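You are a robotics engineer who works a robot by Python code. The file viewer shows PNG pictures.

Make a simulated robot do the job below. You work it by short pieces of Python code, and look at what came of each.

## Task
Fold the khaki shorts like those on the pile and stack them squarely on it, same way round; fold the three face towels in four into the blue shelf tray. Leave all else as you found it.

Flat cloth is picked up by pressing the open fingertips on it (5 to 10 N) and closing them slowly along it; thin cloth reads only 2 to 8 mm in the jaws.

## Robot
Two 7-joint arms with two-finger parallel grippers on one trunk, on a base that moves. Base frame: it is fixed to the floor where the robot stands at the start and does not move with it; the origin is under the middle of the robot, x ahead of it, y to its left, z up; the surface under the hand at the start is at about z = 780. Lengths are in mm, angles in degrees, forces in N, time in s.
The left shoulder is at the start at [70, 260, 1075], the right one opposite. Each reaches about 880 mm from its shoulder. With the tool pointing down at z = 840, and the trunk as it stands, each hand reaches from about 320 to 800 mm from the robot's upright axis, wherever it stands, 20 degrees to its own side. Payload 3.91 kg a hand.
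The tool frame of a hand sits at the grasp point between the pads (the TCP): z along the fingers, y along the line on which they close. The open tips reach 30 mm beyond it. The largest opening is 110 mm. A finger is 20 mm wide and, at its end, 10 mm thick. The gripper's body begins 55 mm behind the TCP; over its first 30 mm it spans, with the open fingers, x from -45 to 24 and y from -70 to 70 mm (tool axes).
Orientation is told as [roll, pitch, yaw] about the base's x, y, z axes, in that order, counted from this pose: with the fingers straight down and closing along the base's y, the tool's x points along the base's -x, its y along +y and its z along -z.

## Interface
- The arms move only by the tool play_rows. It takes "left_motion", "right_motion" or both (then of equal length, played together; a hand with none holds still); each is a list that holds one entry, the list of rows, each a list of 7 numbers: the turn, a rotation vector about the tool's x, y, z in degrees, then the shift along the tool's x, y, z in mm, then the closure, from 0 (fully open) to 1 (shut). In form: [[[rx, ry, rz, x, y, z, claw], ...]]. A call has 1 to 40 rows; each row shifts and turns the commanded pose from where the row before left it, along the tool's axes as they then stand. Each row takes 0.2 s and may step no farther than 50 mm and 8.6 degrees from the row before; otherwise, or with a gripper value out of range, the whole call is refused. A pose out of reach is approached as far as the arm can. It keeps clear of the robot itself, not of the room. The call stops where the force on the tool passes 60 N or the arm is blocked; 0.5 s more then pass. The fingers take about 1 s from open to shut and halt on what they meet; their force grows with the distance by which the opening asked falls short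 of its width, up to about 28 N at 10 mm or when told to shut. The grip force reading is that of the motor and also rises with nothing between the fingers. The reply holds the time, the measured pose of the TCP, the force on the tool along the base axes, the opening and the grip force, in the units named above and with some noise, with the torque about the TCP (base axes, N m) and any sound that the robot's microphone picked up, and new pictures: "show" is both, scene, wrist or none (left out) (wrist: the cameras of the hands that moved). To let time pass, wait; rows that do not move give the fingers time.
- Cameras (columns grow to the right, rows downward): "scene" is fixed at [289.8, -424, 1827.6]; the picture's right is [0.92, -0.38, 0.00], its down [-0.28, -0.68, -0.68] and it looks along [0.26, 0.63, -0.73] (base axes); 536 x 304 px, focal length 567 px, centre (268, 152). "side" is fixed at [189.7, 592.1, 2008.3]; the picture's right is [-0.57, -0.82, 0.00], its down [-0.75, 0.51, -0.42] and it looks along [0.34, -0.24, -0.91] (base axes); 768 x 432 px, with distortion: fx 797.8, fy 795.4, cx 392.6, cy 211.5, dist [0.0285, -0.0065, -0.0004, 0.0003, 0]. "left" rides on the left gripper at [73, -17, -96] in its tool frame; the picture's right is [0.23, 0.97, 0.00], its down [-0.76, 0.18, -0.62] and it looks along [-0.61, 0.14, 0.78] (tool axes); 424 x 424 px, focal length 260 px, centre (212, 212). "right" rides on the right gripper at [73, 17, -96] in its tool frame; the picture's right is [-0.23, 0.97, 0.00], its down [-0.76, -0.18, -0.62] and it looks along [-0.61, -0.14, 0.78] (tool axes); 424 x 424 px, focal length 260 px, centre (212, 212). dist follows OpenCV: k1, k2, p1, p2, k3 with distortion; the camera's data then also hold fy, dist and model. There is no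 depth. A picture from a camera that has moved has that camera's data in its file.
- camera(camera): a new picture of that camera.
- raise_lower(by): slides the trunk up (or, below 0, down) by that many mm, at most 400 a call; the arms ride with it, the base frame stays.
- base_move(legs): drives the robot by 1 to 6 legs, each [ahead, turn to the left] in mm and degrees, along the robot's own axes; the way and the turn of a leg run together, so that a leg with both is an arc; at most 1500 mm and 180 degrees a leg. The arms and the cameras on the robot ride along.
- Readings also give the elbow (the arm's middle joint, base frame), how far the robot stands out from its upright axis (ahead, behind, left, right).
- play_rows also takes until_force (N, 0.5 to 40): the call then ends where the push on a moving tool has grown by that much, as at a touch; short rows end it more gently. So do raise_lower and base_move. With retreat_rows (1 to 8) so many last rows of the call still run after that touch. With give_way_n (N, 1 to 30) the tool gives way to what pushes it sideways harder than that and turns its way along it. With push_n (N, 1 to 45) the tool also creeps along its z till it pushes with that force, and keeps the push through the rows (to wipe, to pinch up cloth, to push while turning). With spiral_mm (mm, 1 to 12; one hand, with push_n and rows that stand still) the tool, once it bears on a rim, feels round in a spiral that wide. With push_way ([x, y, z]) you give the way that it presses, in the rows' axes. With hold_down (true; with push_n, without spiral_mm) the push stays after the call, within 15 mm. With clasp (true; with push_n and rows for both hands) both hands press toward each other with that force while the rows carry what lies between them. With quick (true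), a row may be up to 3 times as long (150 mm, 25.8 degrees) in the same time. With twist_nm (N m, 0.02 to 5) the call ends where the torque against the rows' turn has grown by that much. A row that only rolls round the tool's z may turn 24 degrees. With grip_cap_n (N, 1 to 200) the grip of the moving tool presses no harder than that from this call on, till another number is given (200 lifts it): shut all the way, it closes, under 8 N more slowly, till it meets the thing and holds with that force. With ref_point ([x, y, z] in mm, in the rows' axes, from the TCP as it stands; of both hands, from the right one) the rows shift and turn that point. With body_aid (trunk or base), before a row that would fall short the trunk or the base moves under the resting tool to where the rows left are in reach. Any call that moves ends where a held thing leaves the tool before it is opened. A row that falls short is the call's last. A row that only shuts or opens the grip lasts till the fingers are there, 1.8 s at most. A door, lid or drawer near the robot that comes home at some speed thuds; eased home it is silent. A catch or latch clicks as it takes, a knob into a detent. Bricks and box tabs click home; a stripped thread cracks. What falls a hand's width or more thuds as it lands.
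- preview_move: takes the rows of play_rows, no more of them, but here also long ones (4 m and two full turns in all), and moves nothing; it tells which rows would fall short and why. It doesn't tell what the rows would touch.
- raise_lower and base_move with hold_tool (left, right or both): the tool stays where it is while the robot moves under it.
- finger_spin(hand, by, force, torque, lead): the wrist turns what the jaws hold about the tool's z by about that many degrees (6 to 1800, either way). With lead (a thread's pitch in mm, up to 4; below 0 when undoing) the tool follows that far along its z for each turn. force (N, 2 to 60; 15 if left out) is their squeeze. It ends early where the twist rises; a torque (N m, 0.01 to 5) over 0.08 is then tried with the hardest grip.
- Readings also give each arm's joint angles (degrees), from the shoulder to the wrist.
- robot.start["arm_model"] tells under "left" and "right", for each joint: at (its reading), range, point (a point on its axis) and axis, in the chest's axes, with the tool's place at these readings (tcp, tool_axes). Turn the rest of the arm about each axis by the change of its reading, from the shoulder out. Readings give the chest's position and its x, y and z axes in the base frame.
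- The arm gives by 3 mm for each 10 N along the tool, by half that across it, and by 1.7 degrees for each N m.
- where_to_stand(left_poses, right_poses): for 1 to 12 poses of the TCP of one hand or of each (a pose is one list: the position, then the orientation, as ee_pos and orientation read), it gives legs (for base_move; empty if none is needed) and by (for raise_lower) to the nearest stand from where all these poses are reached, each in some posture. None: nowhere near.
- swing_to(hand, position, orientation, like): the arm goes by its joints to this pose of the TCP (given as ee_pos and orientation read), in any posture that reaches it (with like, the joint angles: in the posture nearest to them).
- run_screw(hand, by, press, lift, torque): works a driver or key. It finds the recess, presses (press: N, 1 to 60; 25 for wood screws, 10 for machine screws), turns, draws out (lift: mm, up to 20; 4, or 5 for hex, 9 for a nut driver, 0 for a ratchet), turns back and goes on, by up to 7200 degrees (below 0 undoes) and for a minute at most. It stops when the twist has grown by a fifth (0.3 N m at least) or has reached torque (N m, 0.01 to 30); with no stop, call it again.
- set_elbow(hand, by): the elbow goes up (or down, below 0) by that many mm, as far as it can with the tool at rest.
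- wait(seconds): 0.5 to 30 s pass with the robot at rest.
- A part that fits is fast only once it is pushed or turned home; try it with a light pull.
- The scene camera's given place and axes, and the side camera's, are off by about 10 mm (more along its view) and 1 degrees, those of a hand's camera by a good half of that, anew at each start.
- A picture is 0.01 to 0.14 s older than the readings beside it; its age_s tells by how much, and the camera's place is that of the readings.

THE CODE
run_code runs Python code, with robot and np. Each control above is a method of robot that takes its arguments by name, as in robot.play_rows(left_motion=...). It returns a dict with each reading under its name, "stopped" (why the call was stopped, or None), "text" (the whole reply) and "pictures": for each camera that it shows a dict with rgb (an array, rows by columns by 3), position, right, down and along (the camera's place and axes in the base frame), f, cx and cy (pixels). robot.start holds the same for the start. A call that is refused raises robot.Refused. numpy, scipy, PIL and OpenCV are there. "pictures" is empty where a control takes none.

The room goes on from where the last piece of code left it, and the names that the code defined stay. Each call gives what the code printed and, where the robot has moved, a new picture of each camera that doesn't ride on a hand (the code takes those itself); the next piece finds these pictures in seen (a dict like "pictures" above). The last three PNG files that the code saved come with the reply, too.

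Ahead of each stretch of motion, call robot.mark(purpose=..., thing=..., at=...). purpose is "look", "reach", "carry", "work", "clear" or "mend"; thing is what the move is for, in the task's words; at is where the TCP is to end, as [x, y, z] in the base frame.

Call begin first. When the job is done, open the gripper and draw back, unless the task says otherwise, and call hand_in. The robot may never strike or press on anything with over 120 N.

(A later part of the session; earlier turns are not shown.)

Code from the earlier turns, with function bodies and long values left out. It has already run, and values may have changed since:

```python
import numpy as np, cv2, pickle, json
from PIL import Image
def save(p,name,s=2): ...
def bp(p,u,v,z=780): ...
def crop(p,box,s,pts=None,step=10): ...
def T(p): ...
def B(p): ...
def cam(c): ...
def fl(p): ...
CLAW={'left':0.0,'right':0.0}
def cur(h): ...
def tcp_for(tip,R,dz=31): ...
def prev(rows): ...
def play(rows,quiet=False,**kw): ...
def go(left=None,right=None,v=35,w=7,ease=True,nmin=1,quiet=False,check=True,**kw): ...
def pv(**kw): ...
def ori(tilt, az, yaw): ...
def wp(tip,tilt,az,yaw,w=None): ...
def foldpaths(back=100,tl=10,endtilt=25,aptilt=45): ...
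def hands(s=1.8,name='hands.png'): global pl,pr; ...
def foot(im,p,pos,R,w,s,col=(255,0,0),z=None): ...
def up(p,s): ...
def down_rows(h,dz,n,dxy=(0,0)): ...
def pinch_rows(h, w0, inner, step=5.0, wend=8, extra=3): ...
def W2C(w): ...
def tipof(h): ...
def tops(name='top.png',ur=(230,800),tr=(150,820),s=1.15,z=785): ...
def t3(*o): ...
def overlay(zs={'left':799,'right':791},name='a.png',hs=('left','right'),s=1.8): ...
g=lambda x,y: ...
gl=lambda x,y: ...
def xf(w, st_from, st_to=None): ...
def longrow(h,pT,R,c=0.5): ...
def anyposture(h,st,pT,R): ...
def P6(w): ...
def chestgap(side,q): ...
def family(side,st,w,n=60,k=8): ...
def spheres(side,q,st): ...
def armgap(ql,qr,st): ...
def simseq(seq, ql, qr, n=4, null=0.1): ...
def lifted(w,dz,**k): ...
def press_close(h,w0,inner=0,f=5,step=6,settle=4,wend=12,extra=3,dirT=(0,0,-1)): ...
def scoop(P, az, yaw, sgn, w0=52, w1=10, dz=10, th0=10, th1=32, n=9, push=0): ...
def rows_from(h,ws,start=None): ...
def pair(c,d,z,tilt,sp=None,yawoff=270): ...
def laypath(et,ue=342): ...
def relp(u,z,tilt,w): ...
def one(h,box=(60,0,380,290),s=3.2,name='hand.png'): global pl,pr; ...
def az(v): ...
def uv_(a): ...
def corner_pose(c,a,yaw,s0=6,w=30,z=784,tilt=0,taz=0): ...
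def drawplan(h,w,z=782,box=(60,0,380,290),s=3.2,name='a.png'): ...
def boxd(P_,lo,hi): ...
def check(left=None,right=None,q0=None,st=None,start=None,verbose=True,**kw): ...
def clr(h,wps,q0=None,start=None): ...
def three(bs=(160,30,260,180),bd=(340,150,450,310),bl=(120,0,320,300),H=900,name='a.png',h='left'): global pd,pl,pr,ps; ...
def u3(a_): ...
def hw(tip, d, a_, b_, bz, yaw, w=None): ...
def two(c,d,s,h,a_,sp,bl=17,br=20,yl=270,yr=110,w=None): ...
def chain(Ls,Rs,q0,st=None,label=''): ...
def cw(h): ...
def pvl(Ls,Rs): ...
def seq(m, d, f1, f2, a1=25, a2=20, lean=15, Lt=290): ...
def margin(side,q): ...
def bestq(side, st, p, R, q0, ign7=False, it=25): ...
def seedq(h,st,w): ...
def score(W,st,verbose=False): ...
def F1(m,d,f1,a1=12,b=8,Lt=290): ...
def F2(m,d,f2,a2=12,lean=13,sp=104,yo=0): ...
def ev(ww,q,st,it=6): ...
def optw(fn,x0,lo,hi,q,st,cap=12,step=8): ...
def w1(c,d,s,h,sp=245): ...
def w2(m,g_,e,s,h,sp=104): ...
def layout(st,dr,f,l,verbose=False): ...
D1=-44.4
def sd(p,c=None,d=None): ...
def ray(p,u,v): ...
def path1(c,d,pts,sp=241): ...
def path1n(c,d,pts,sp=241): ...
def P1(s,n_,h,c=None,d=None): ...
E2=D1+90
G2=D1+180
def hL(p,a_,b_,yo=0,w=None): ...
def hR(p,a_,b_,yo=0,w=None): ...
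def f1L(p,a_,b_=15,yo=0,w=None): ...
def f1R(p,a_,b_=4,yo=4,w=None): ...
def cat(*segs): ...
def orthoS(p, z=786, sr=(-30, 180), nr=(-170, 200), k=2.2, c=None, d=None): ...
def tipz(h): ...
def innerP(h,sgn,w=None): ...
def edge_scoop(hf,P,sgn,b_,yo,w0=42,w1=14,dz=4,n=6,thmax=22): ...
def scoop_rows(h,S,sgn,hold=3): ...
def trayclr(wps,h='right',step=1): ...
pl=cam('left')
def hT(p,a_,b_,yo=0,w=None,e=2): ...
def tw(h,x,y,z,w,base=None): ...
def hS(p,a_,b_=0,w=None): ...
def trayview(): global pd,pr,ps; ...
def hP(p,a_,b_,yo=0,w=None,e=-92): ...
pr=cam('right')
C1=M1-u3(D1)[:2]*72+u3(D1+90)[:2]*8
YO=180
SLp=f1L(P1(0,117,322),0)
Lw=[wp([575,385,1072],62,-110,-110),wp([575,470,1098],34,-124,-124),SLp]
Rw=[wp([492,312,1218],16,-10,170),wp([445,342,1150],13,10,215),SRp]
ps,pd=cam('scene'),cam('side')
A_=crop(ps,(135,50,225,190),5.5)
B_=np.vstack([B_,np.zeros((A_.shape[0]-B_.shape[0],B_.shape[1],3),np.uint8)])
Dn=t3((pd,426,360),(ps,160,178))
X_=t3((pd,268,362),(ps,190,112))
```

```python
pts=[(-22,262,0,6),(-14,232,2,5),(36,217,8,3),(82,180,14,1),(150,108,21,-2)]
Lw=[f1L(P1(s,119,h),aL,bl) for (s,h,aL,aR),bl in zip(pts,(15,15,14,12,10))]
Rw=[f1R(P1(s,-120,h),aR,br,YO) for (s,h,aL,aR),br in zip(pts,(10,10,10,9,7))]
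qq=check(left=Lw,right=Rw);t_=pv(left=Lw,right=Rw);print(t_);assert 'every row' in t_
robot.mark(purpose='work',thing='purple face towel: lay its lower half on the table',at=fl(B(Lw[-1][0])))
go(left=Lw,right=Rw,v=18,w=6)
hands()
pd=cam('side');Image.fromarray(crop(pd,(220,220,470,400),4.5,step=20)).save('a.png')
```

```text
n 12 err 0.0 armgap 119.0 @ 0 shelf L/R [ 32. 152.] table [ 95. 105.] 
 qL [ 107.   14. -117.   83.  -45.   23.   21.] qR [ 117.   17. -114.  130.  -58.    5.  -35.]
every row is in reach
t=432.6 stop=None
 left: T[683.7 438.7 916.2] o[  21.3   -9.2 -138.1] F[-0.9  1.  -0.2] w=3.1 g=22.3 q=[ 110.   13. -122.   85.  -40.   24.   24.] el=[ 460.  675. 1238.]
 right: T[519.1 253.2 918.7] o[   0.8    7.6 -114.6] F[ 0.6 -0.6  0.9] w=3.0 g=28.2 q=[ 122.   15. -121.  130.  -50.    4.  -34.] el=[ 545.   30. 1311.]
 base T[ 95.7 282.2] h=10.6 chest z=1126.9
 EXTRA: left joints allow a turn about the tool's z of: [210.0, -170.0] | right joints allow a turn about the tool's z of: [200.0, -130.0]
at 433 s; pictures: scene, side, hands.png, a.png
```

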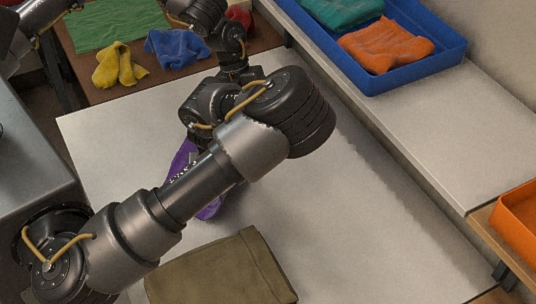

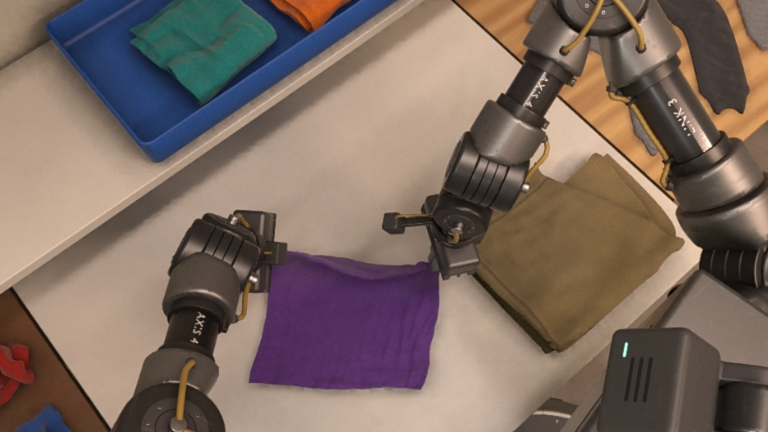

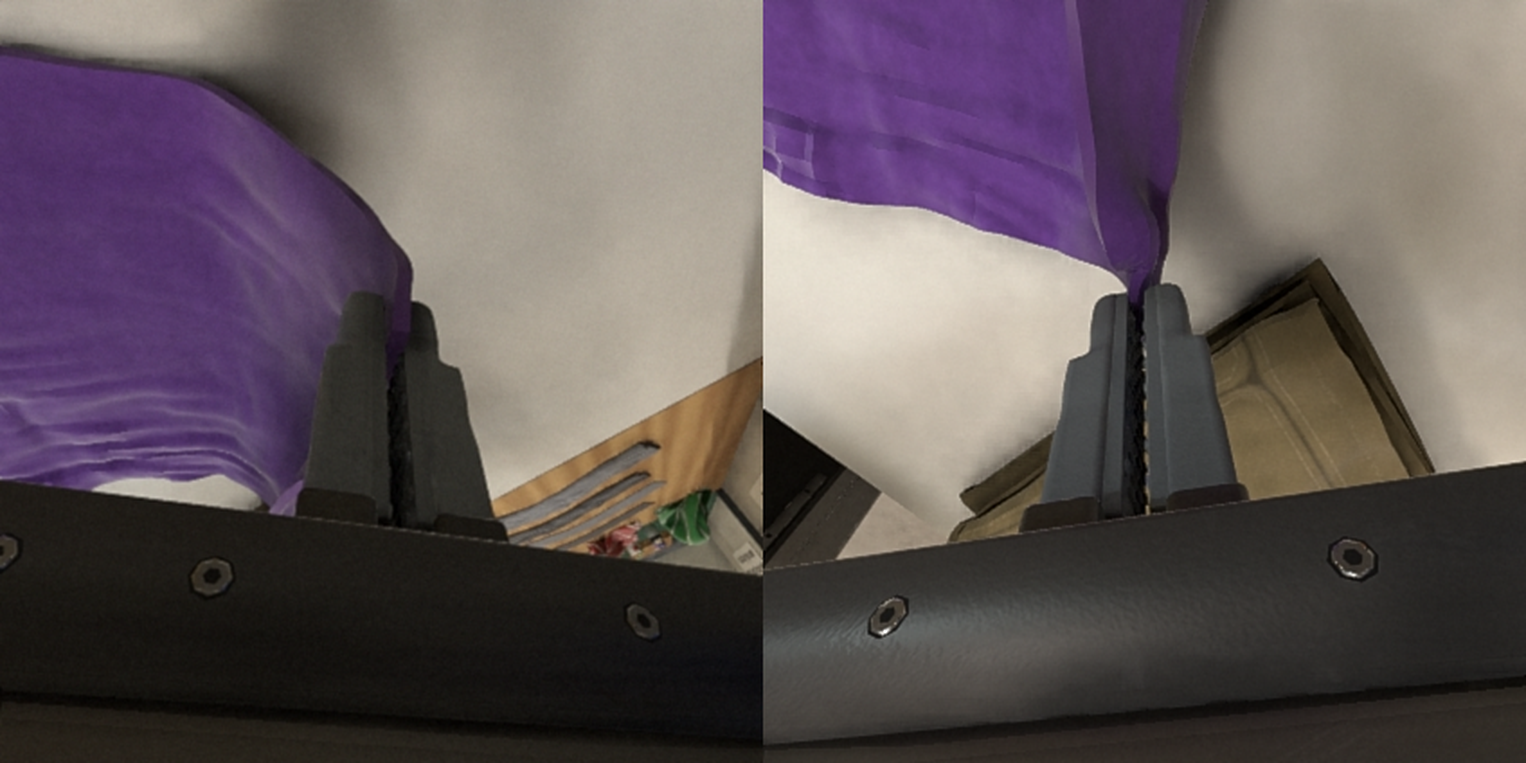

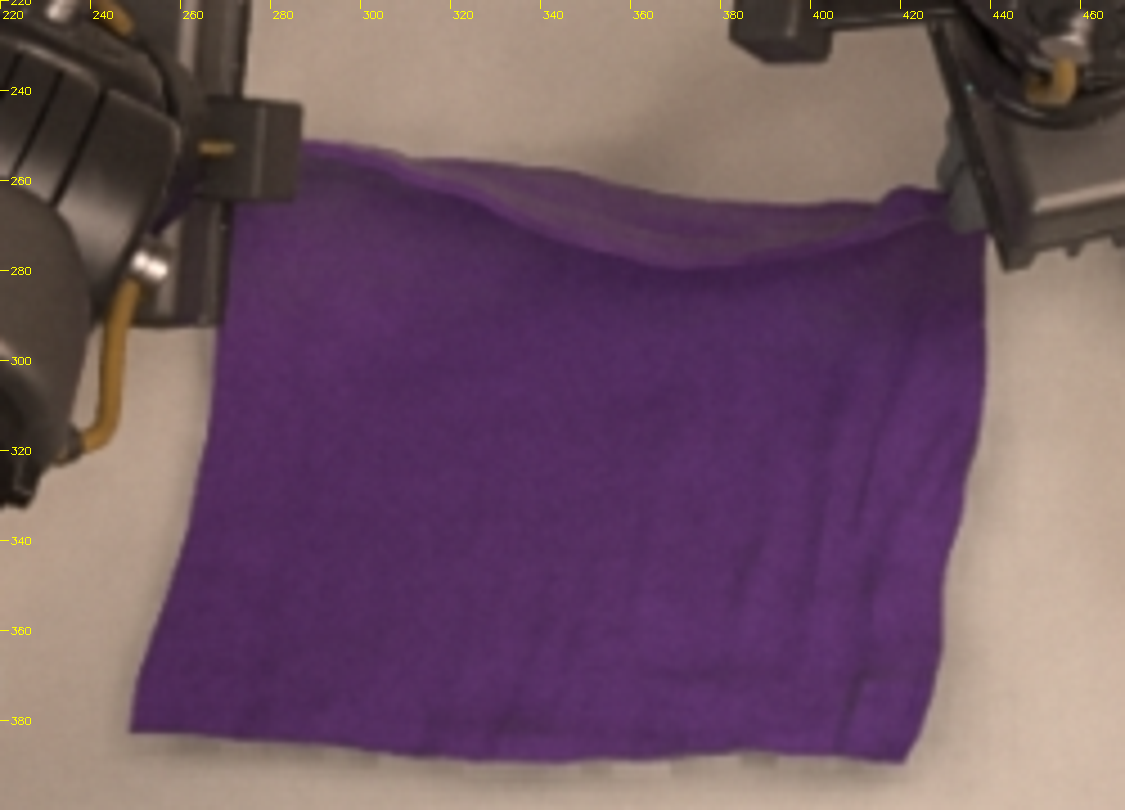

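```python
for nm,X_ in(('L',bp(pd,249,382.5,785)),('R',bp(pd,421,389,785)),('L edge',bp(pd,262,335,784)),('L edge cam',bp(pl,*gl(100,60),784)),('R edge',bp(pd,431,340,784)),('mid',bp(pd,340,389,784))): print(nm,sd(T(X_)))
print(sd(tipof('left')),sd(tipof('right')))
```

```text
L [-28.2 155. ]
R [ -18.1 -110.4]
L edge [ 48.2 146.1]
L edge cam [ 77.  145.3]
R edge [  60.4 -121.4]
mid [-27.4  14. ]
[150.2 118.8] [ 150.4 -119.6]
at 433 s; pictures: none, as the robot has not moved
```

```python
Lw=[f1L(P1(108,122,106),18,11),f1L(P1(62,127,92),18,13),f1L(P1(22,131,56),20,14),f1L(P1(1,133,18),22,15)]
Rw=[f1R(P1(110,-117,104),2,7,YO),f1R(P1(66,-112,90),6,6,YO),f1R(P1(27,-108,55),10,5,YO),f1R(P1(7,-105,18),13,4,YO)]
qq=check(left=Lw,right=Rw);t_=pv(left=Lw,right=Rw);print(t_)
if 'every row' in t_:
    robot.mark(purpose='work',thing='purple face towel: first fold, edge on edge',at=fl(B(Lw[-1][0])))
    go(left=Lw,right=Rw,v=18,w=6)
    hands()
```

```text
n 9 err 0.0 armgap 127.0 @ 0 shelf L/R [ 39. 171.] table [5. 9.] 
 qL [  97.   37. -116.  100.  -44.   14.    8.] qR [ 109.  -22. -115.  117.  -67.    1.  -10.]
every row is in reach
t=435.9 stop=None
 left: T[588.2 555.5 826.1] o[  22.5  -13.7 -139.9] F[-1.   0.7  0.1] w=3.1 g=22.4 q=[ 102.   35. -125.  102.  -37.   15.   11.] el=[ 400.  802. 1177.]
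 right: T[421.6 370.6 828.5] o[  13.3   -0.8 -113.8] F[ 0.5 -0.1  0.5] w=3.0 g=28.0 q=[ 108.  -22. -114.  117.  -69.    0.  -10.] el=[ 506.  263. 1219.]
 base T[ 95.7 282.2] h=10.6 chest z=1126.2
 EXTRA: left joints allow a turn about the tool's z of: [190.0, -170.0] | right joints allow a turn about the tool's z of: [180.0, -70.0]
at 436 s; pictures: scene, side, hands.png
```

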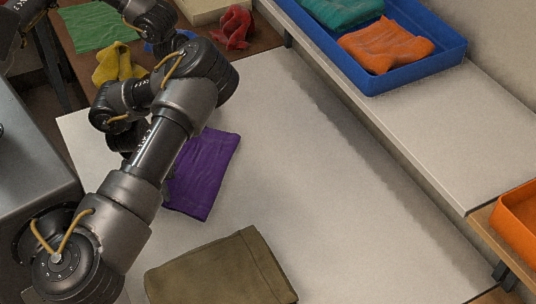

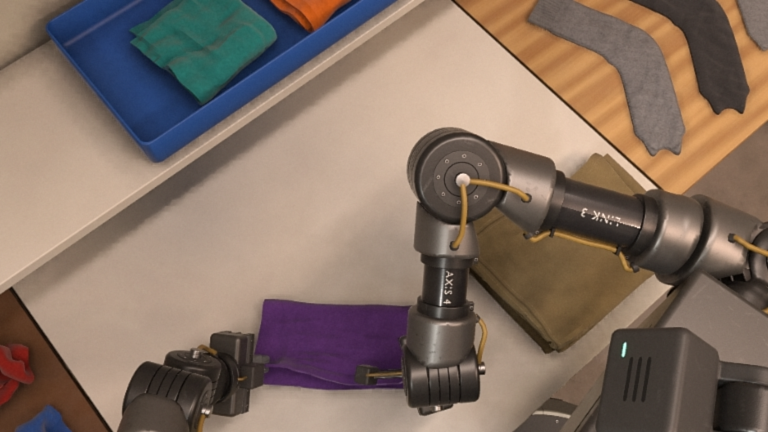

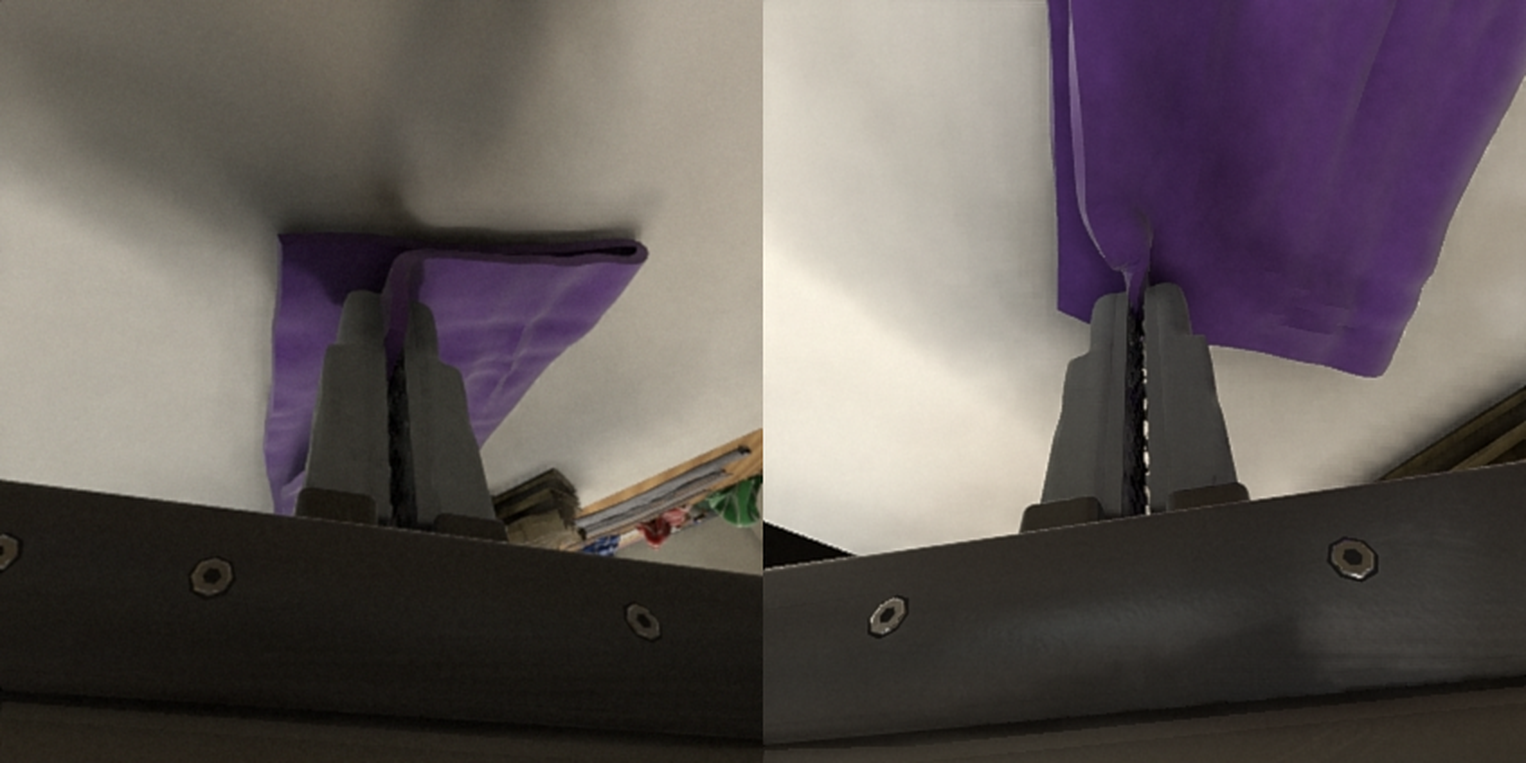

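```python
for nm,p,uv,z in(('L low corner',pl,gl(280,237),784),('L bend',pl,gl(400,255),795),('L fold',pl,gl(646,252),788),('R low corner',pr,g(1059,309),784),('R low edge',pr,g(1055,100),784),('R top edge',pr,g(1075,100),800),('R top edge',pr,g(1080,220),803),('R side',pr,g(1220,348),787),('R fold',pr,g(1383,375),788)): print(nm,sd(T(bp(p,*uv,z))))
print(sd(tipof('left')),sd(tipof('right')))
La=[f1L(P1(-1,133,16),21,w=8),f1L(P1(-9,133,16),17,w=24),f1L(P1(-27,133,17),12,w=28)]
Ra=[f1R(P1(4,-105,16),11,4,YO,w=8),f1R(P1(-5,-105,16),7,4,YO,w=24),f1R(P1(-20,-106,17),3,5,YO,w=28)]
Lb=[f1L(P1(-32,128,47),10,12,10,w=32),hL(P1(-10,25,80),4,8,-45,38),hL(P1(-2,-100,62),4,5,-6,42)]
Rb=[f1R(P1(-12,-108,47),1,5,YO-12,w=32),hR(P1(60,-114,78),3,12,40,38),hR(P1(94,-112,62),9,15,0,42)]
r1=cat((La,Ra,dict(v=8,ease=False,nmin=6)),(Lb,Rb,dict(v=35)))
qq=check(left=La+Lb,right=Ra+Rb);t_=prev(r1)
```

```text
L low corner [-30. 154.]
L bend [  0.6 155.7]
L fold [110.1 145.1]
R low corner [ -17.5 -111.6]
R low edge [-20.6 -53.5]
R top edge [-17.6 -51.7]
R top edge [-15.3 -77.2]
R side [  41.4 -124.9]
R fold [ 120.9 -138.4]
[  0.4 132.9] [   6.5 -105.8]
n 21 err 0.0 armgap 21.0 @ 17 shelf L/R [119.  95.] table [3. 8.] 
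 qL [ 110.   -2. -108.  133.  -66.   -4.  161.] qR [ 101.   21. -105.  128.  -58.   -2.   70.]
24 rows; every row is in reach
at 436 s; pictures: scene, side
```

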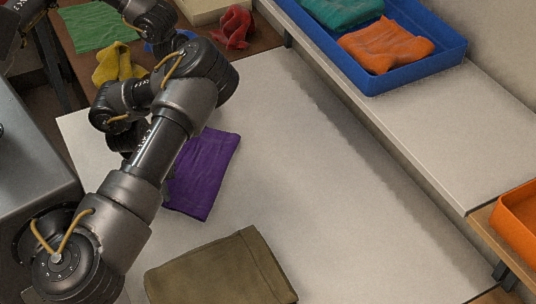

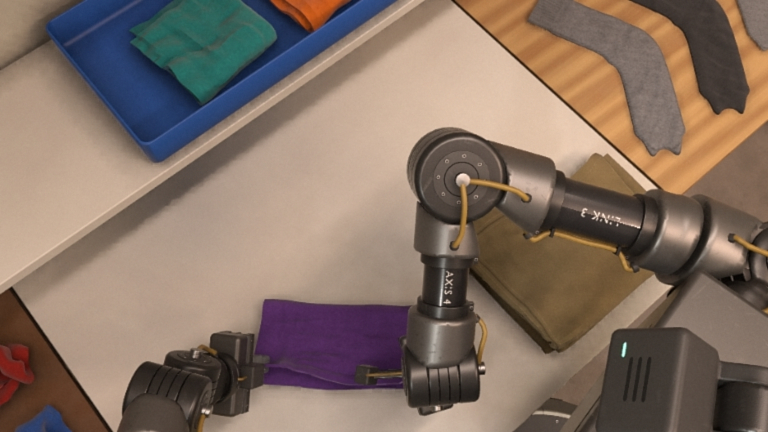

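```python
Lb=[f1L(P1(-32,128,47),10,12,10,w=32),hL(P1(-14,45,80),4,8,-45,38),hL(P1(-2,-100,62),4,5,-6,42)]
Rb=[f1R(P1(-12,-108,47),1,5,YO-12,w=32),hR(P1(72,-114,78),4,13,22,38),hR(P1(96,-114,62),9,15,0,42)]
r1=cat((La,Ra,dict(v=8,ease=False,nmin=6)),(Lb,Rb,dict(v=35,w=8)))
qq=check(left=La+Lb,right=Ra+Rb);t_=prev(r1);assert 'every row' in t_
robot.mark(purpose='clear',thing='purple face towel corners',at=fl(B(La[-1][0])))
play({h:r1[h][:6] for h in r1},quiet=True)
robot.mark(purpose='reach',thing='short end of the half-folded purple face towel',at=fl(B(Lb[-1][0])))
play({h:r1[h][6:] for h in r1})
hands()
ps,pd=cam('scene'),cam('side');k=dict(sr=(-60,150))
Image.fromarray(np.vstack([np.hstack([orthoS(pl,**k),orthoS(pr,**k)]),np.hstack([orthoS(ps,**k),orthoS(pd,**k)])])).save('a.png')
```

```text
n 23 err 0.0 armgap 33.0 @ 20 shelf L/R [119.  95.] table [3. 8.] 
 qL [ 109.   -2. -108.  133.  -66.   -4.  161.] qR [ 101.   21. -105.  128.  -58.   -2.   70.]
25 rows; every row is in reach
t=442.1 stop=None
 left: T[423.2 377.2 873.9] o[  4.7  -4.7 -50.9] F[-1.5  0.6 -0.1] w=41.2 g=0.2 q=[ 112.   -3. -110.  133.  -63.   -4.  162.] el=[ 476.  565. 1255.]
 right: T[488.2 289.1 871.4] o[ -9.1 -14.8 137.8] F[ 0.2 -0.7  0.7] w=41.0 g=0.0 q=[ 101.   21. -105.  129.  -58.   -2.   70.] el=[ 586.   -0. 1186.]
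 base T[ 95.7 282.2] h=10.6 chest z=1125.9
 EXTRA: left joints allow a turn about the tool's z of: [330.0, -10.0] | right joints allow a turn about the tool's z of: [100.0, -240.0]
at 442 s; pictures: scene, side, hands.png, a.png
```

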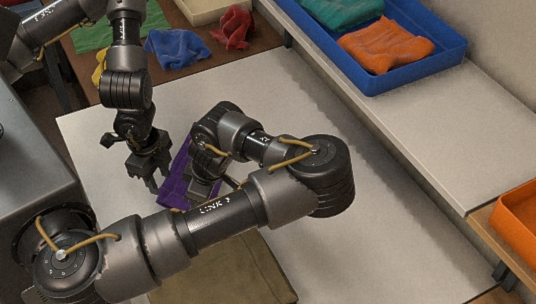

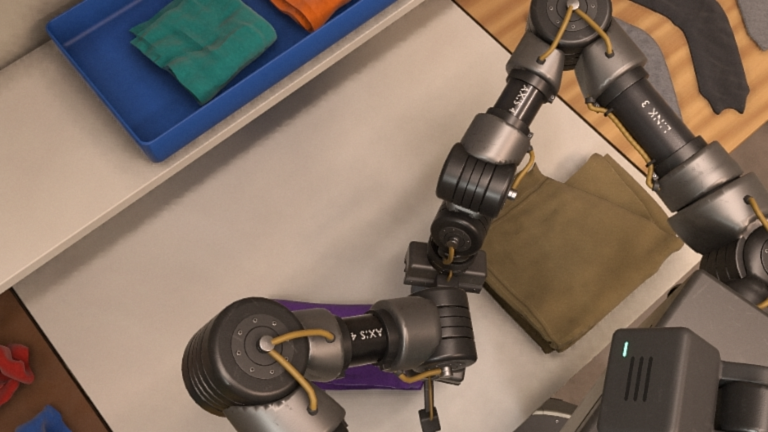

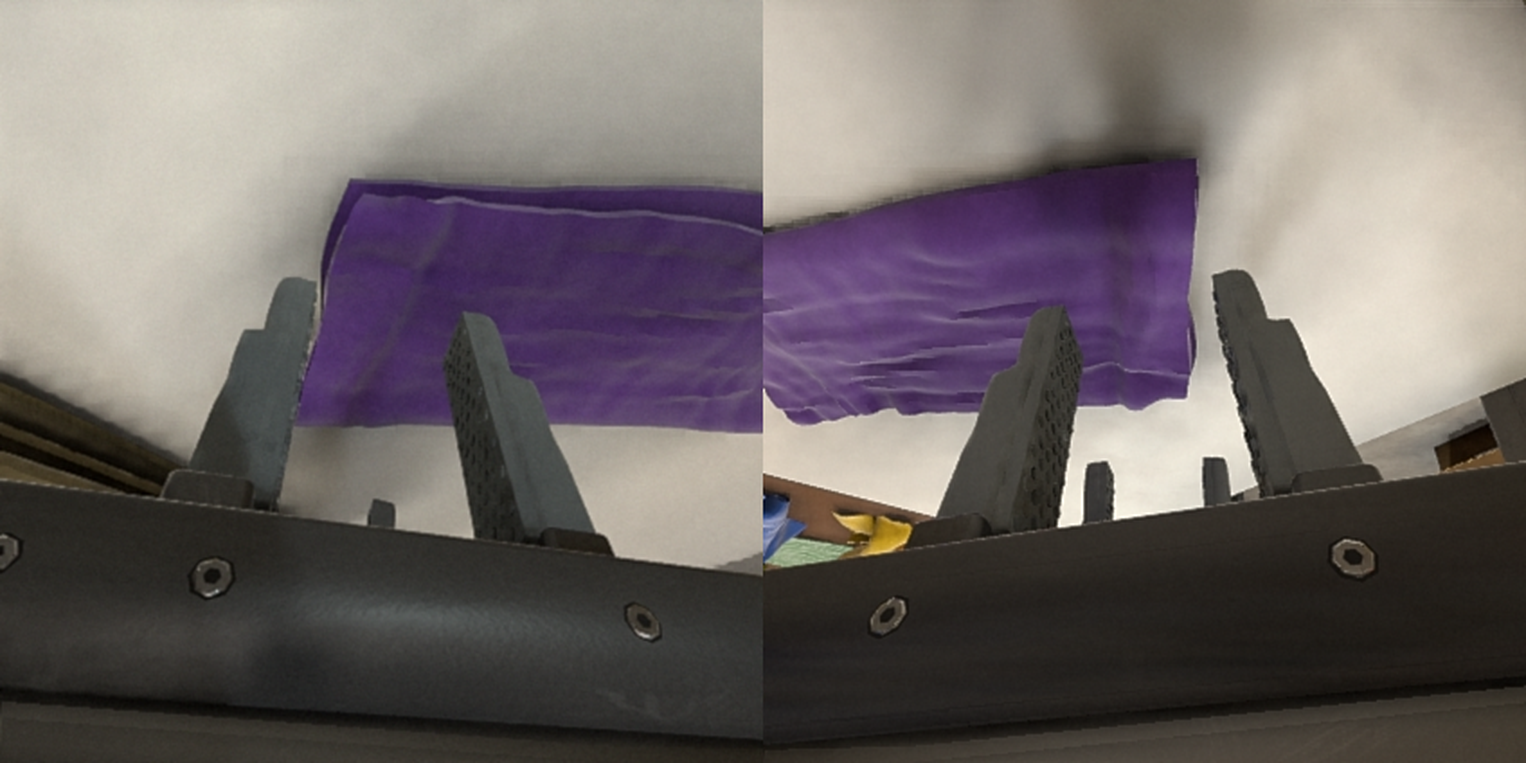

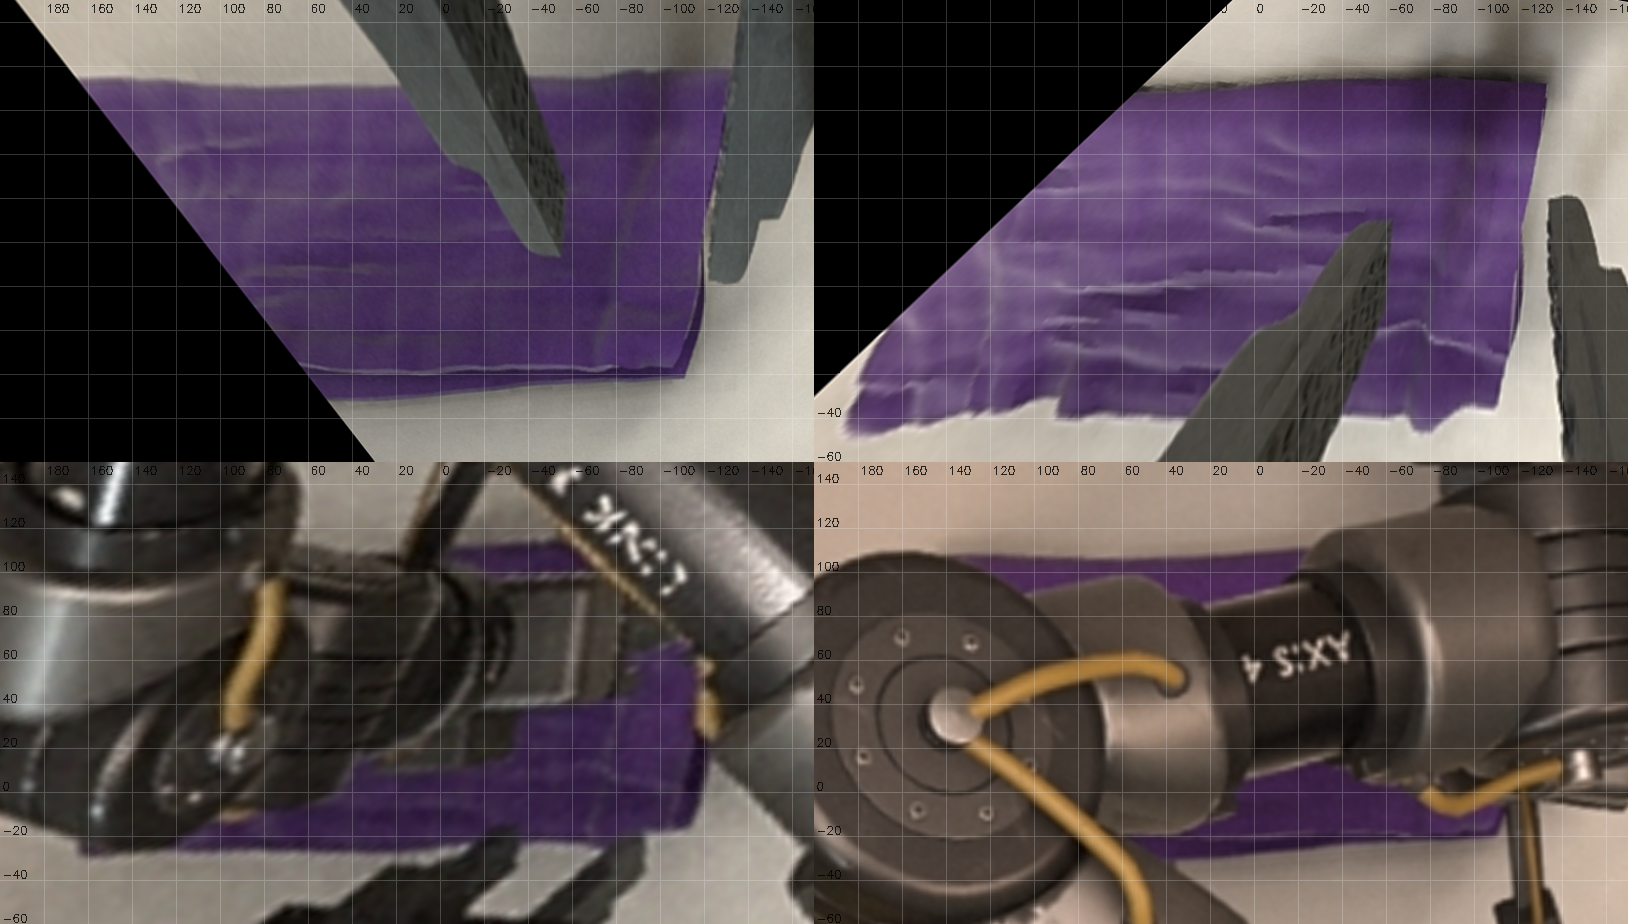

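```python
import inspect
print(cur('left'), cur('right'))
```

```text
(array([423.2, 377.2, 873.9]), array([[-0.6,  0.8,  0.1],
       [ 0.8,  0.6, -0. ],
       [-0.1,  0.1, -1. ]])) (array([488.2, 289.1, 871.4]), array([[ 0.7, -0.7, -0.1],
       [-0.6, -0.7,  0.3],
       [-0.3, -0.2, -1. ]]))
at 442 s; pictures: none, as the robot has not moved
```

```python
hands()
ps_=cam('side');pc_=cam('scene')
save(ps_['rgb'],'side.png',1.6)
save(np.hstack([orthoS(pl,786,(-70,170),(-170,200),1.8),orthoS(pr,786,(-70,170),(-170,200),1.8)]),'o.png',1)
print(E2,G2,C1,D1)
```

```text
45.6 135.6 [497.4 447.5] -44.4
at 442 s; pictures: hands.png, side.png, o.png
```

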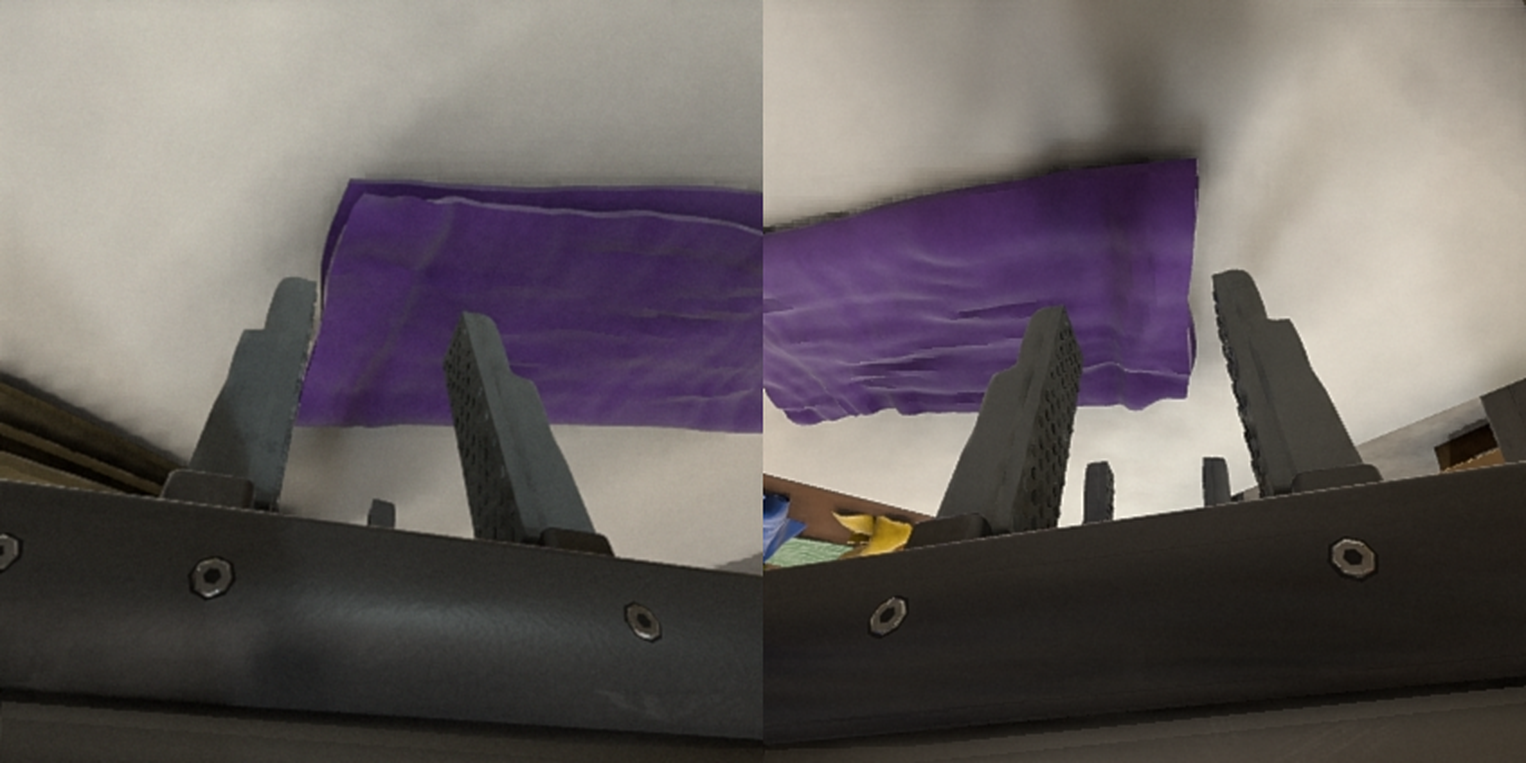

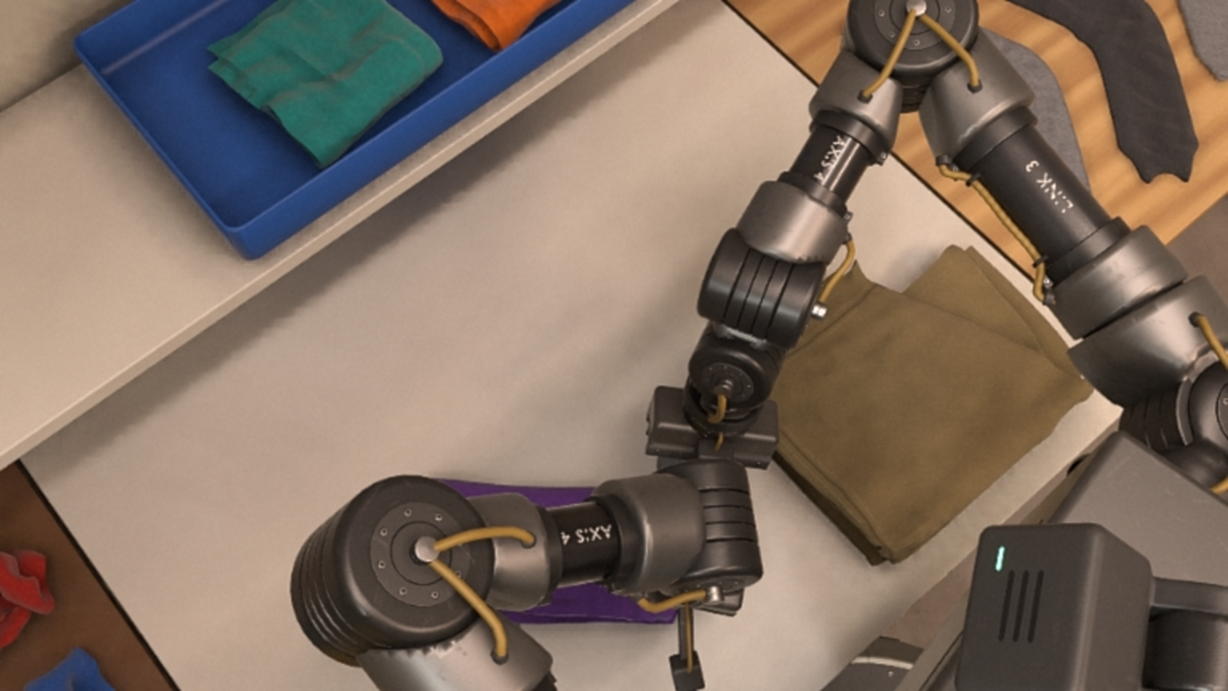

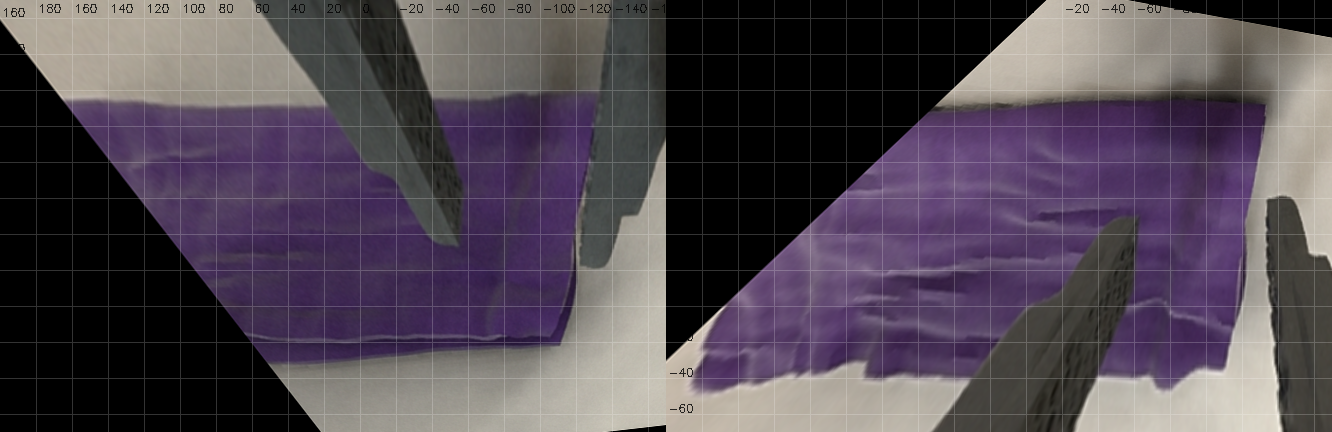

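```python
yo=-7
SL=edge_scoop(hL,P1(3,-81,9.5),+1,5,yo,dz=5.5)
SR=edge_scoop(hR,P1(94,-94,15),-1,16,yo,dz=10)
q=check(left=[SL[0]],right=[SR[0]],v=20)
print(pv(left=[SL[0]],right=[SR[0]],v=20))
for S,sg in((SL,1),(SR,-1)):
    p,R,w=S[0]
    for s_ in(1,-1):
        x=p+R@[0,s_*sg*w/2,30];print(sd(x),round(x[2]-780,1))
```

```text
n 6 err 0.0 armgap 34.0 @ 5 shelf L/R [192.  91.] table [-0.  3.] 
 qL [ 104.   -8. -116.  129.  -65.  -12.  161.] qR [  92.   22. -107.  127.  -56.  -12.   71.]
every row is in reach
[  3. -81.] 9.5
[  -2.1 -122.4] 4.5
[ 94. -94.] 15.0
[  89.1 -135.1] 8.0
at 442 s; pictures: scene, side
```

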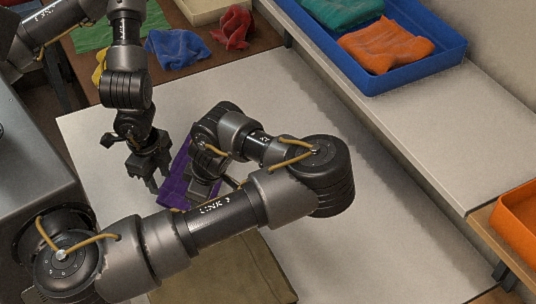

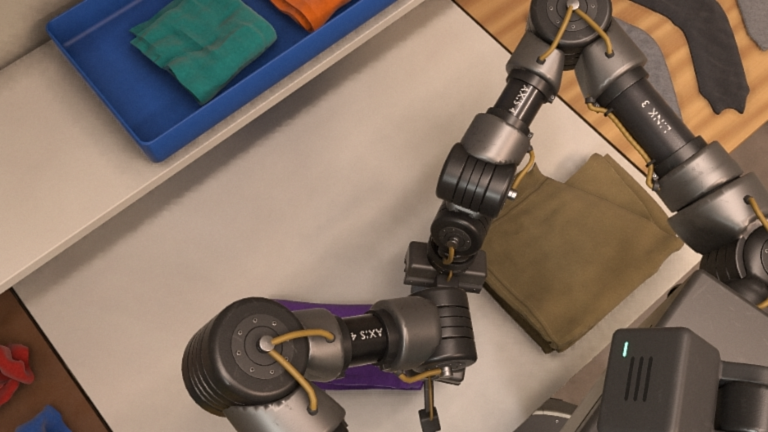

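```python
robot.mark(purpose='reach',thing='purple face towel',at=fl(B(SL[0][0])))
go(left=[SL[0]],right=[SR[0]],v=20,quiet=True)
still=lambda h,n:[[0,0,0,0,0,0,CLAW[h]]]*n
play({'left':still('left',4),'right':still('right',4)},push_n=4.5)
for h,sg in(('left',1),('right',-1)):
    for s_ in(1,-1):
        x=innerP(h,sg*s_,42);print(h,sd(x),round(x[2]-780,1))
hands()
```

```text
t=444.8 stop=None
 left: T[422.5 374.2 814.8] o[  6.5  -4.  -51.7] F[-1.6  0.8  2.5] w=41.2 g=0.3 q=[ 104.   -8. -116.  129.  -64.  -12.  161.] el=[ 491.  541. 1200.]
 right: T[485.3 293.1 817.7] o[-10.1 -16.8 132. ] F[ 0.  -1.2  0.7] w=41.0 g=0.1 q=[  92.   21. -108.  127.  -56.  -12.   71.] el=[ 591.   -1. 1132.]
 base T[ 95.7 282.2] h=10.6 chest z=1126.0
 EXTRA: left joints allow a turn about the tool's z of: [330.0, -10.0] | right joints allow a turn about the tool's z of: [100.0, -240.0]
left [  2.7 -81. ] 7.4
left [  -2.2 -122.4] 2.7
right [ 93.5 -92.4] 13.0
right [  88.8 -133.6] 5.9
at 445 s; pictures: scene, side, hands.png
```

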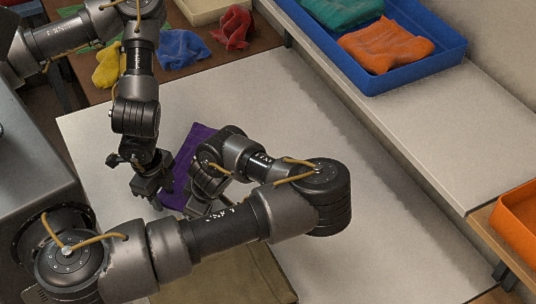

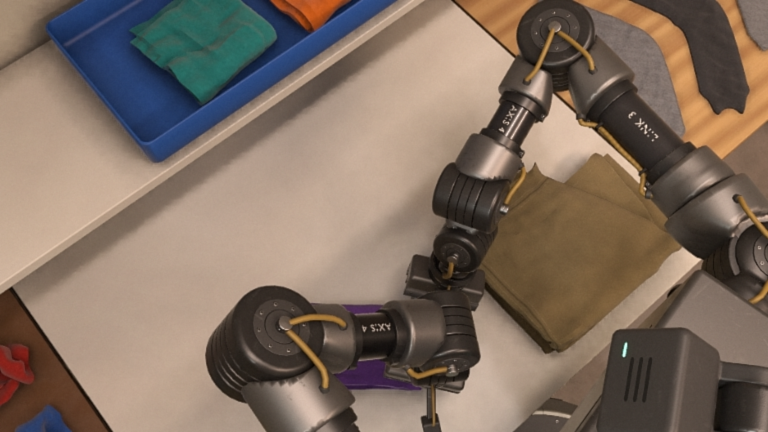

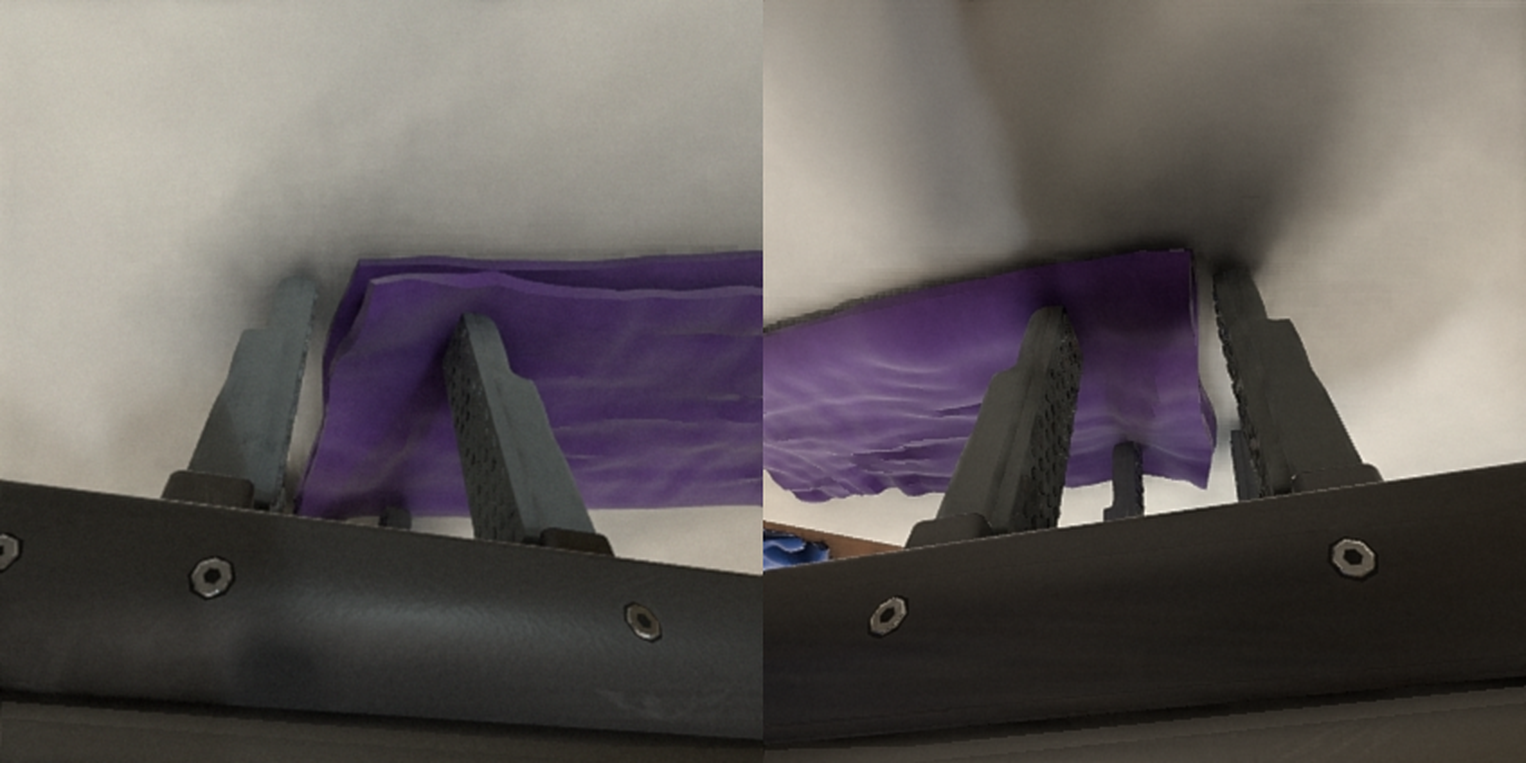

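```python
SL=edge_scoop(hL,innerP('left',1,42)-[0,0,.7],+1,5,yo,dz=5.2)
SR=edge_scoop(hR,innerP('right',-1,42)-[0,0,1.2],-1,16,yo,dz=9.7)
robot.mark(purpose='reach',thing='purple face towel',at=fl(B(SL[-1][0])))
play({'left':scoop_rows('left',SL,1),'right':scoop_rows('right',SR,-1)},push_n=5.5)
for h in('left','right'):
    x=tipof(h) if True else None;print(h,x,sd(x))
hands()
```

```text
t=447.2 stop=None
 left: T[431.5 380.6 814.3] o[ 14.4  -3.4 -52.6] F[-1.9 -0.6  4.8] w=7.8 g=23.7 q=[ 105.  -13. -118.  129.  -69.  -14.  166.] el=[ 488.  504. 1206.]
 right: T[493.  299.1 815.6] o[-21.  -17.8 135. ] F[-0.8 -1.6  4.5] w=7.2 g=5.9 q=[  89.   25. -107.  130.  -52.  -24.   65.] el=[ 587.  -25. 1109.]
 base T[ 95.7 282.2] h=10.6 chest z=1126.0
 EXTRA: left joints allow a turn about the tool's z of: [330.0, 0.0] | right joints allow a turn about the tool's z of: [100.0, -230.0]
left [438.7 383.8 784.3] [  2.6 -86.5]
right [494.6 313.2 788. ] [ 91.9 -97.8]
at 447 s; pictures: scene, side, hands.png
```

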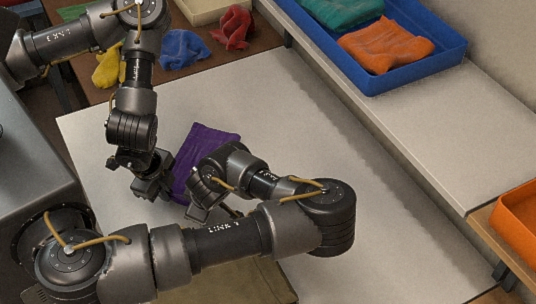

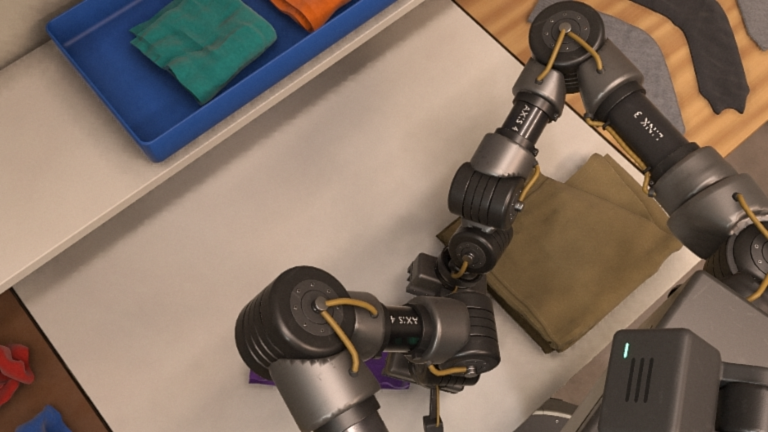

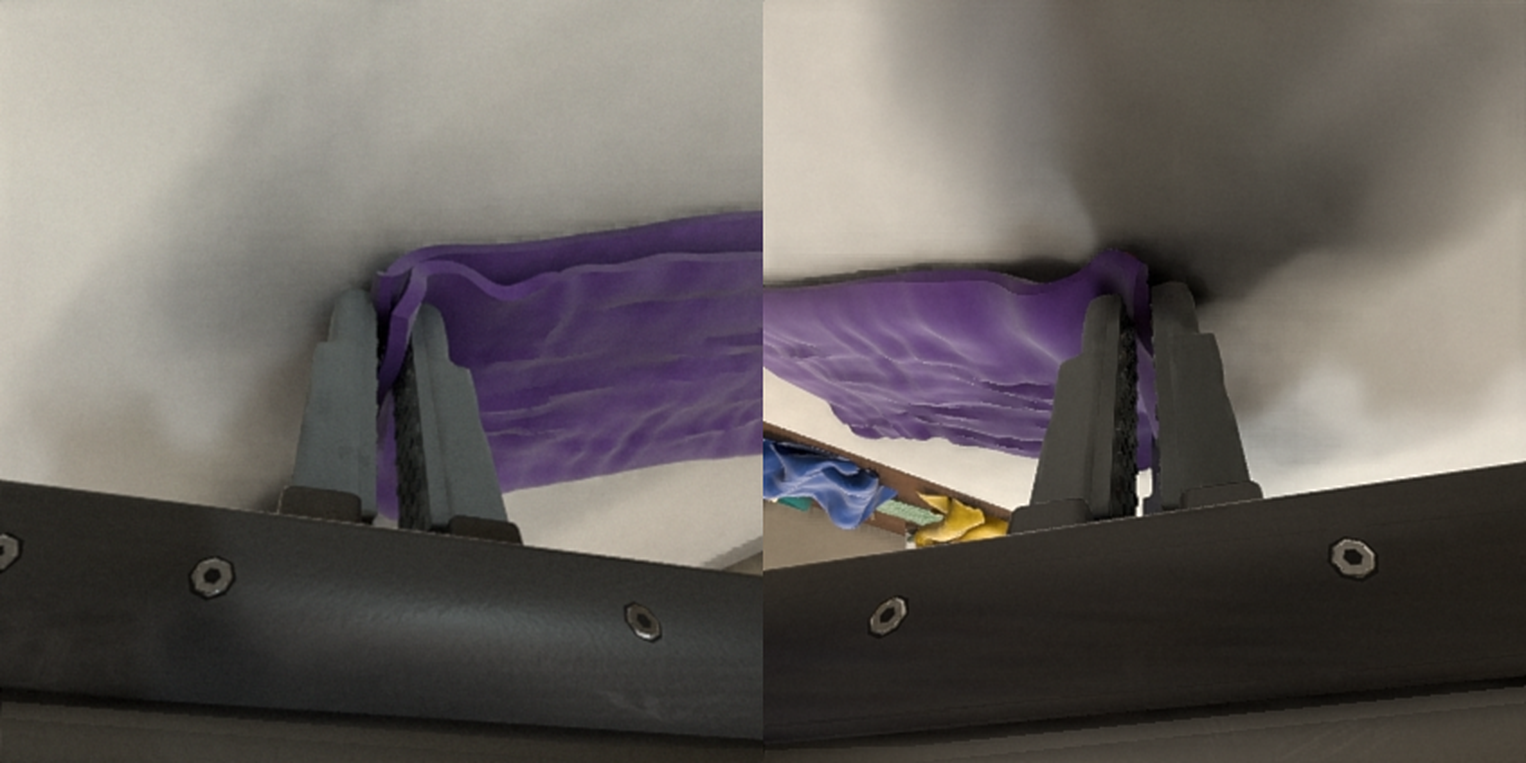

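```python
r=robot.camera(camera='right');print(r['text'][:900])
# fold line: near end (−117,−131), far end (154,145)
nL,nR=18.5,7
def path2(nL,nR,farL,farR,sL=(3,1,-2,-4,-5,-6),sR=(92,92,92,91,91,91)):
    dn=[-77,-38,8,49,86];hh=[48,86,98,85,54]
    aL=[10,5,-2,-9,-15,-18];bL=[6,7,8,9,10,11];aR=[15,9,3,1,-1,-2];bR=[16,16,17,17,18,18];yy=[-6,-5,-3,-1,1,2]
    L=[hL(P1(sL[i],nL+dn[i],hh[i]),aL[i],bL[i],yy[i]) for i in range(5)]+[hL(P1(sL[5],farL-31,27),aL[5],bL[5],yy[5])]
    R=[hR(P1(sR[i],nR+dn[i],hh[i]),aR[i],bR[i],yy[i]) for i in range(5)]+[hR(P1(sR[5],farR-31,29),aR[5],bR[5],yy[5])]
    return L,R
L2,R2=path2(nL,nR,152,146)
q=check(left=L2,right=R2,v=19)
print(pv(left=L2,right=R2,v=19))
```

```text
taken
n 19 err 0.0 armgap 34.0 @ 3 shelf L/R [104.  23.] table [-5. -4.] 
 qL [  97.   31. -112.   95.  -57.   20.  106.] qR [  96.  -15. -121.   46.  -60.   43.   33.]
every row is in reach
at 447 s; pictures: scene, side
```

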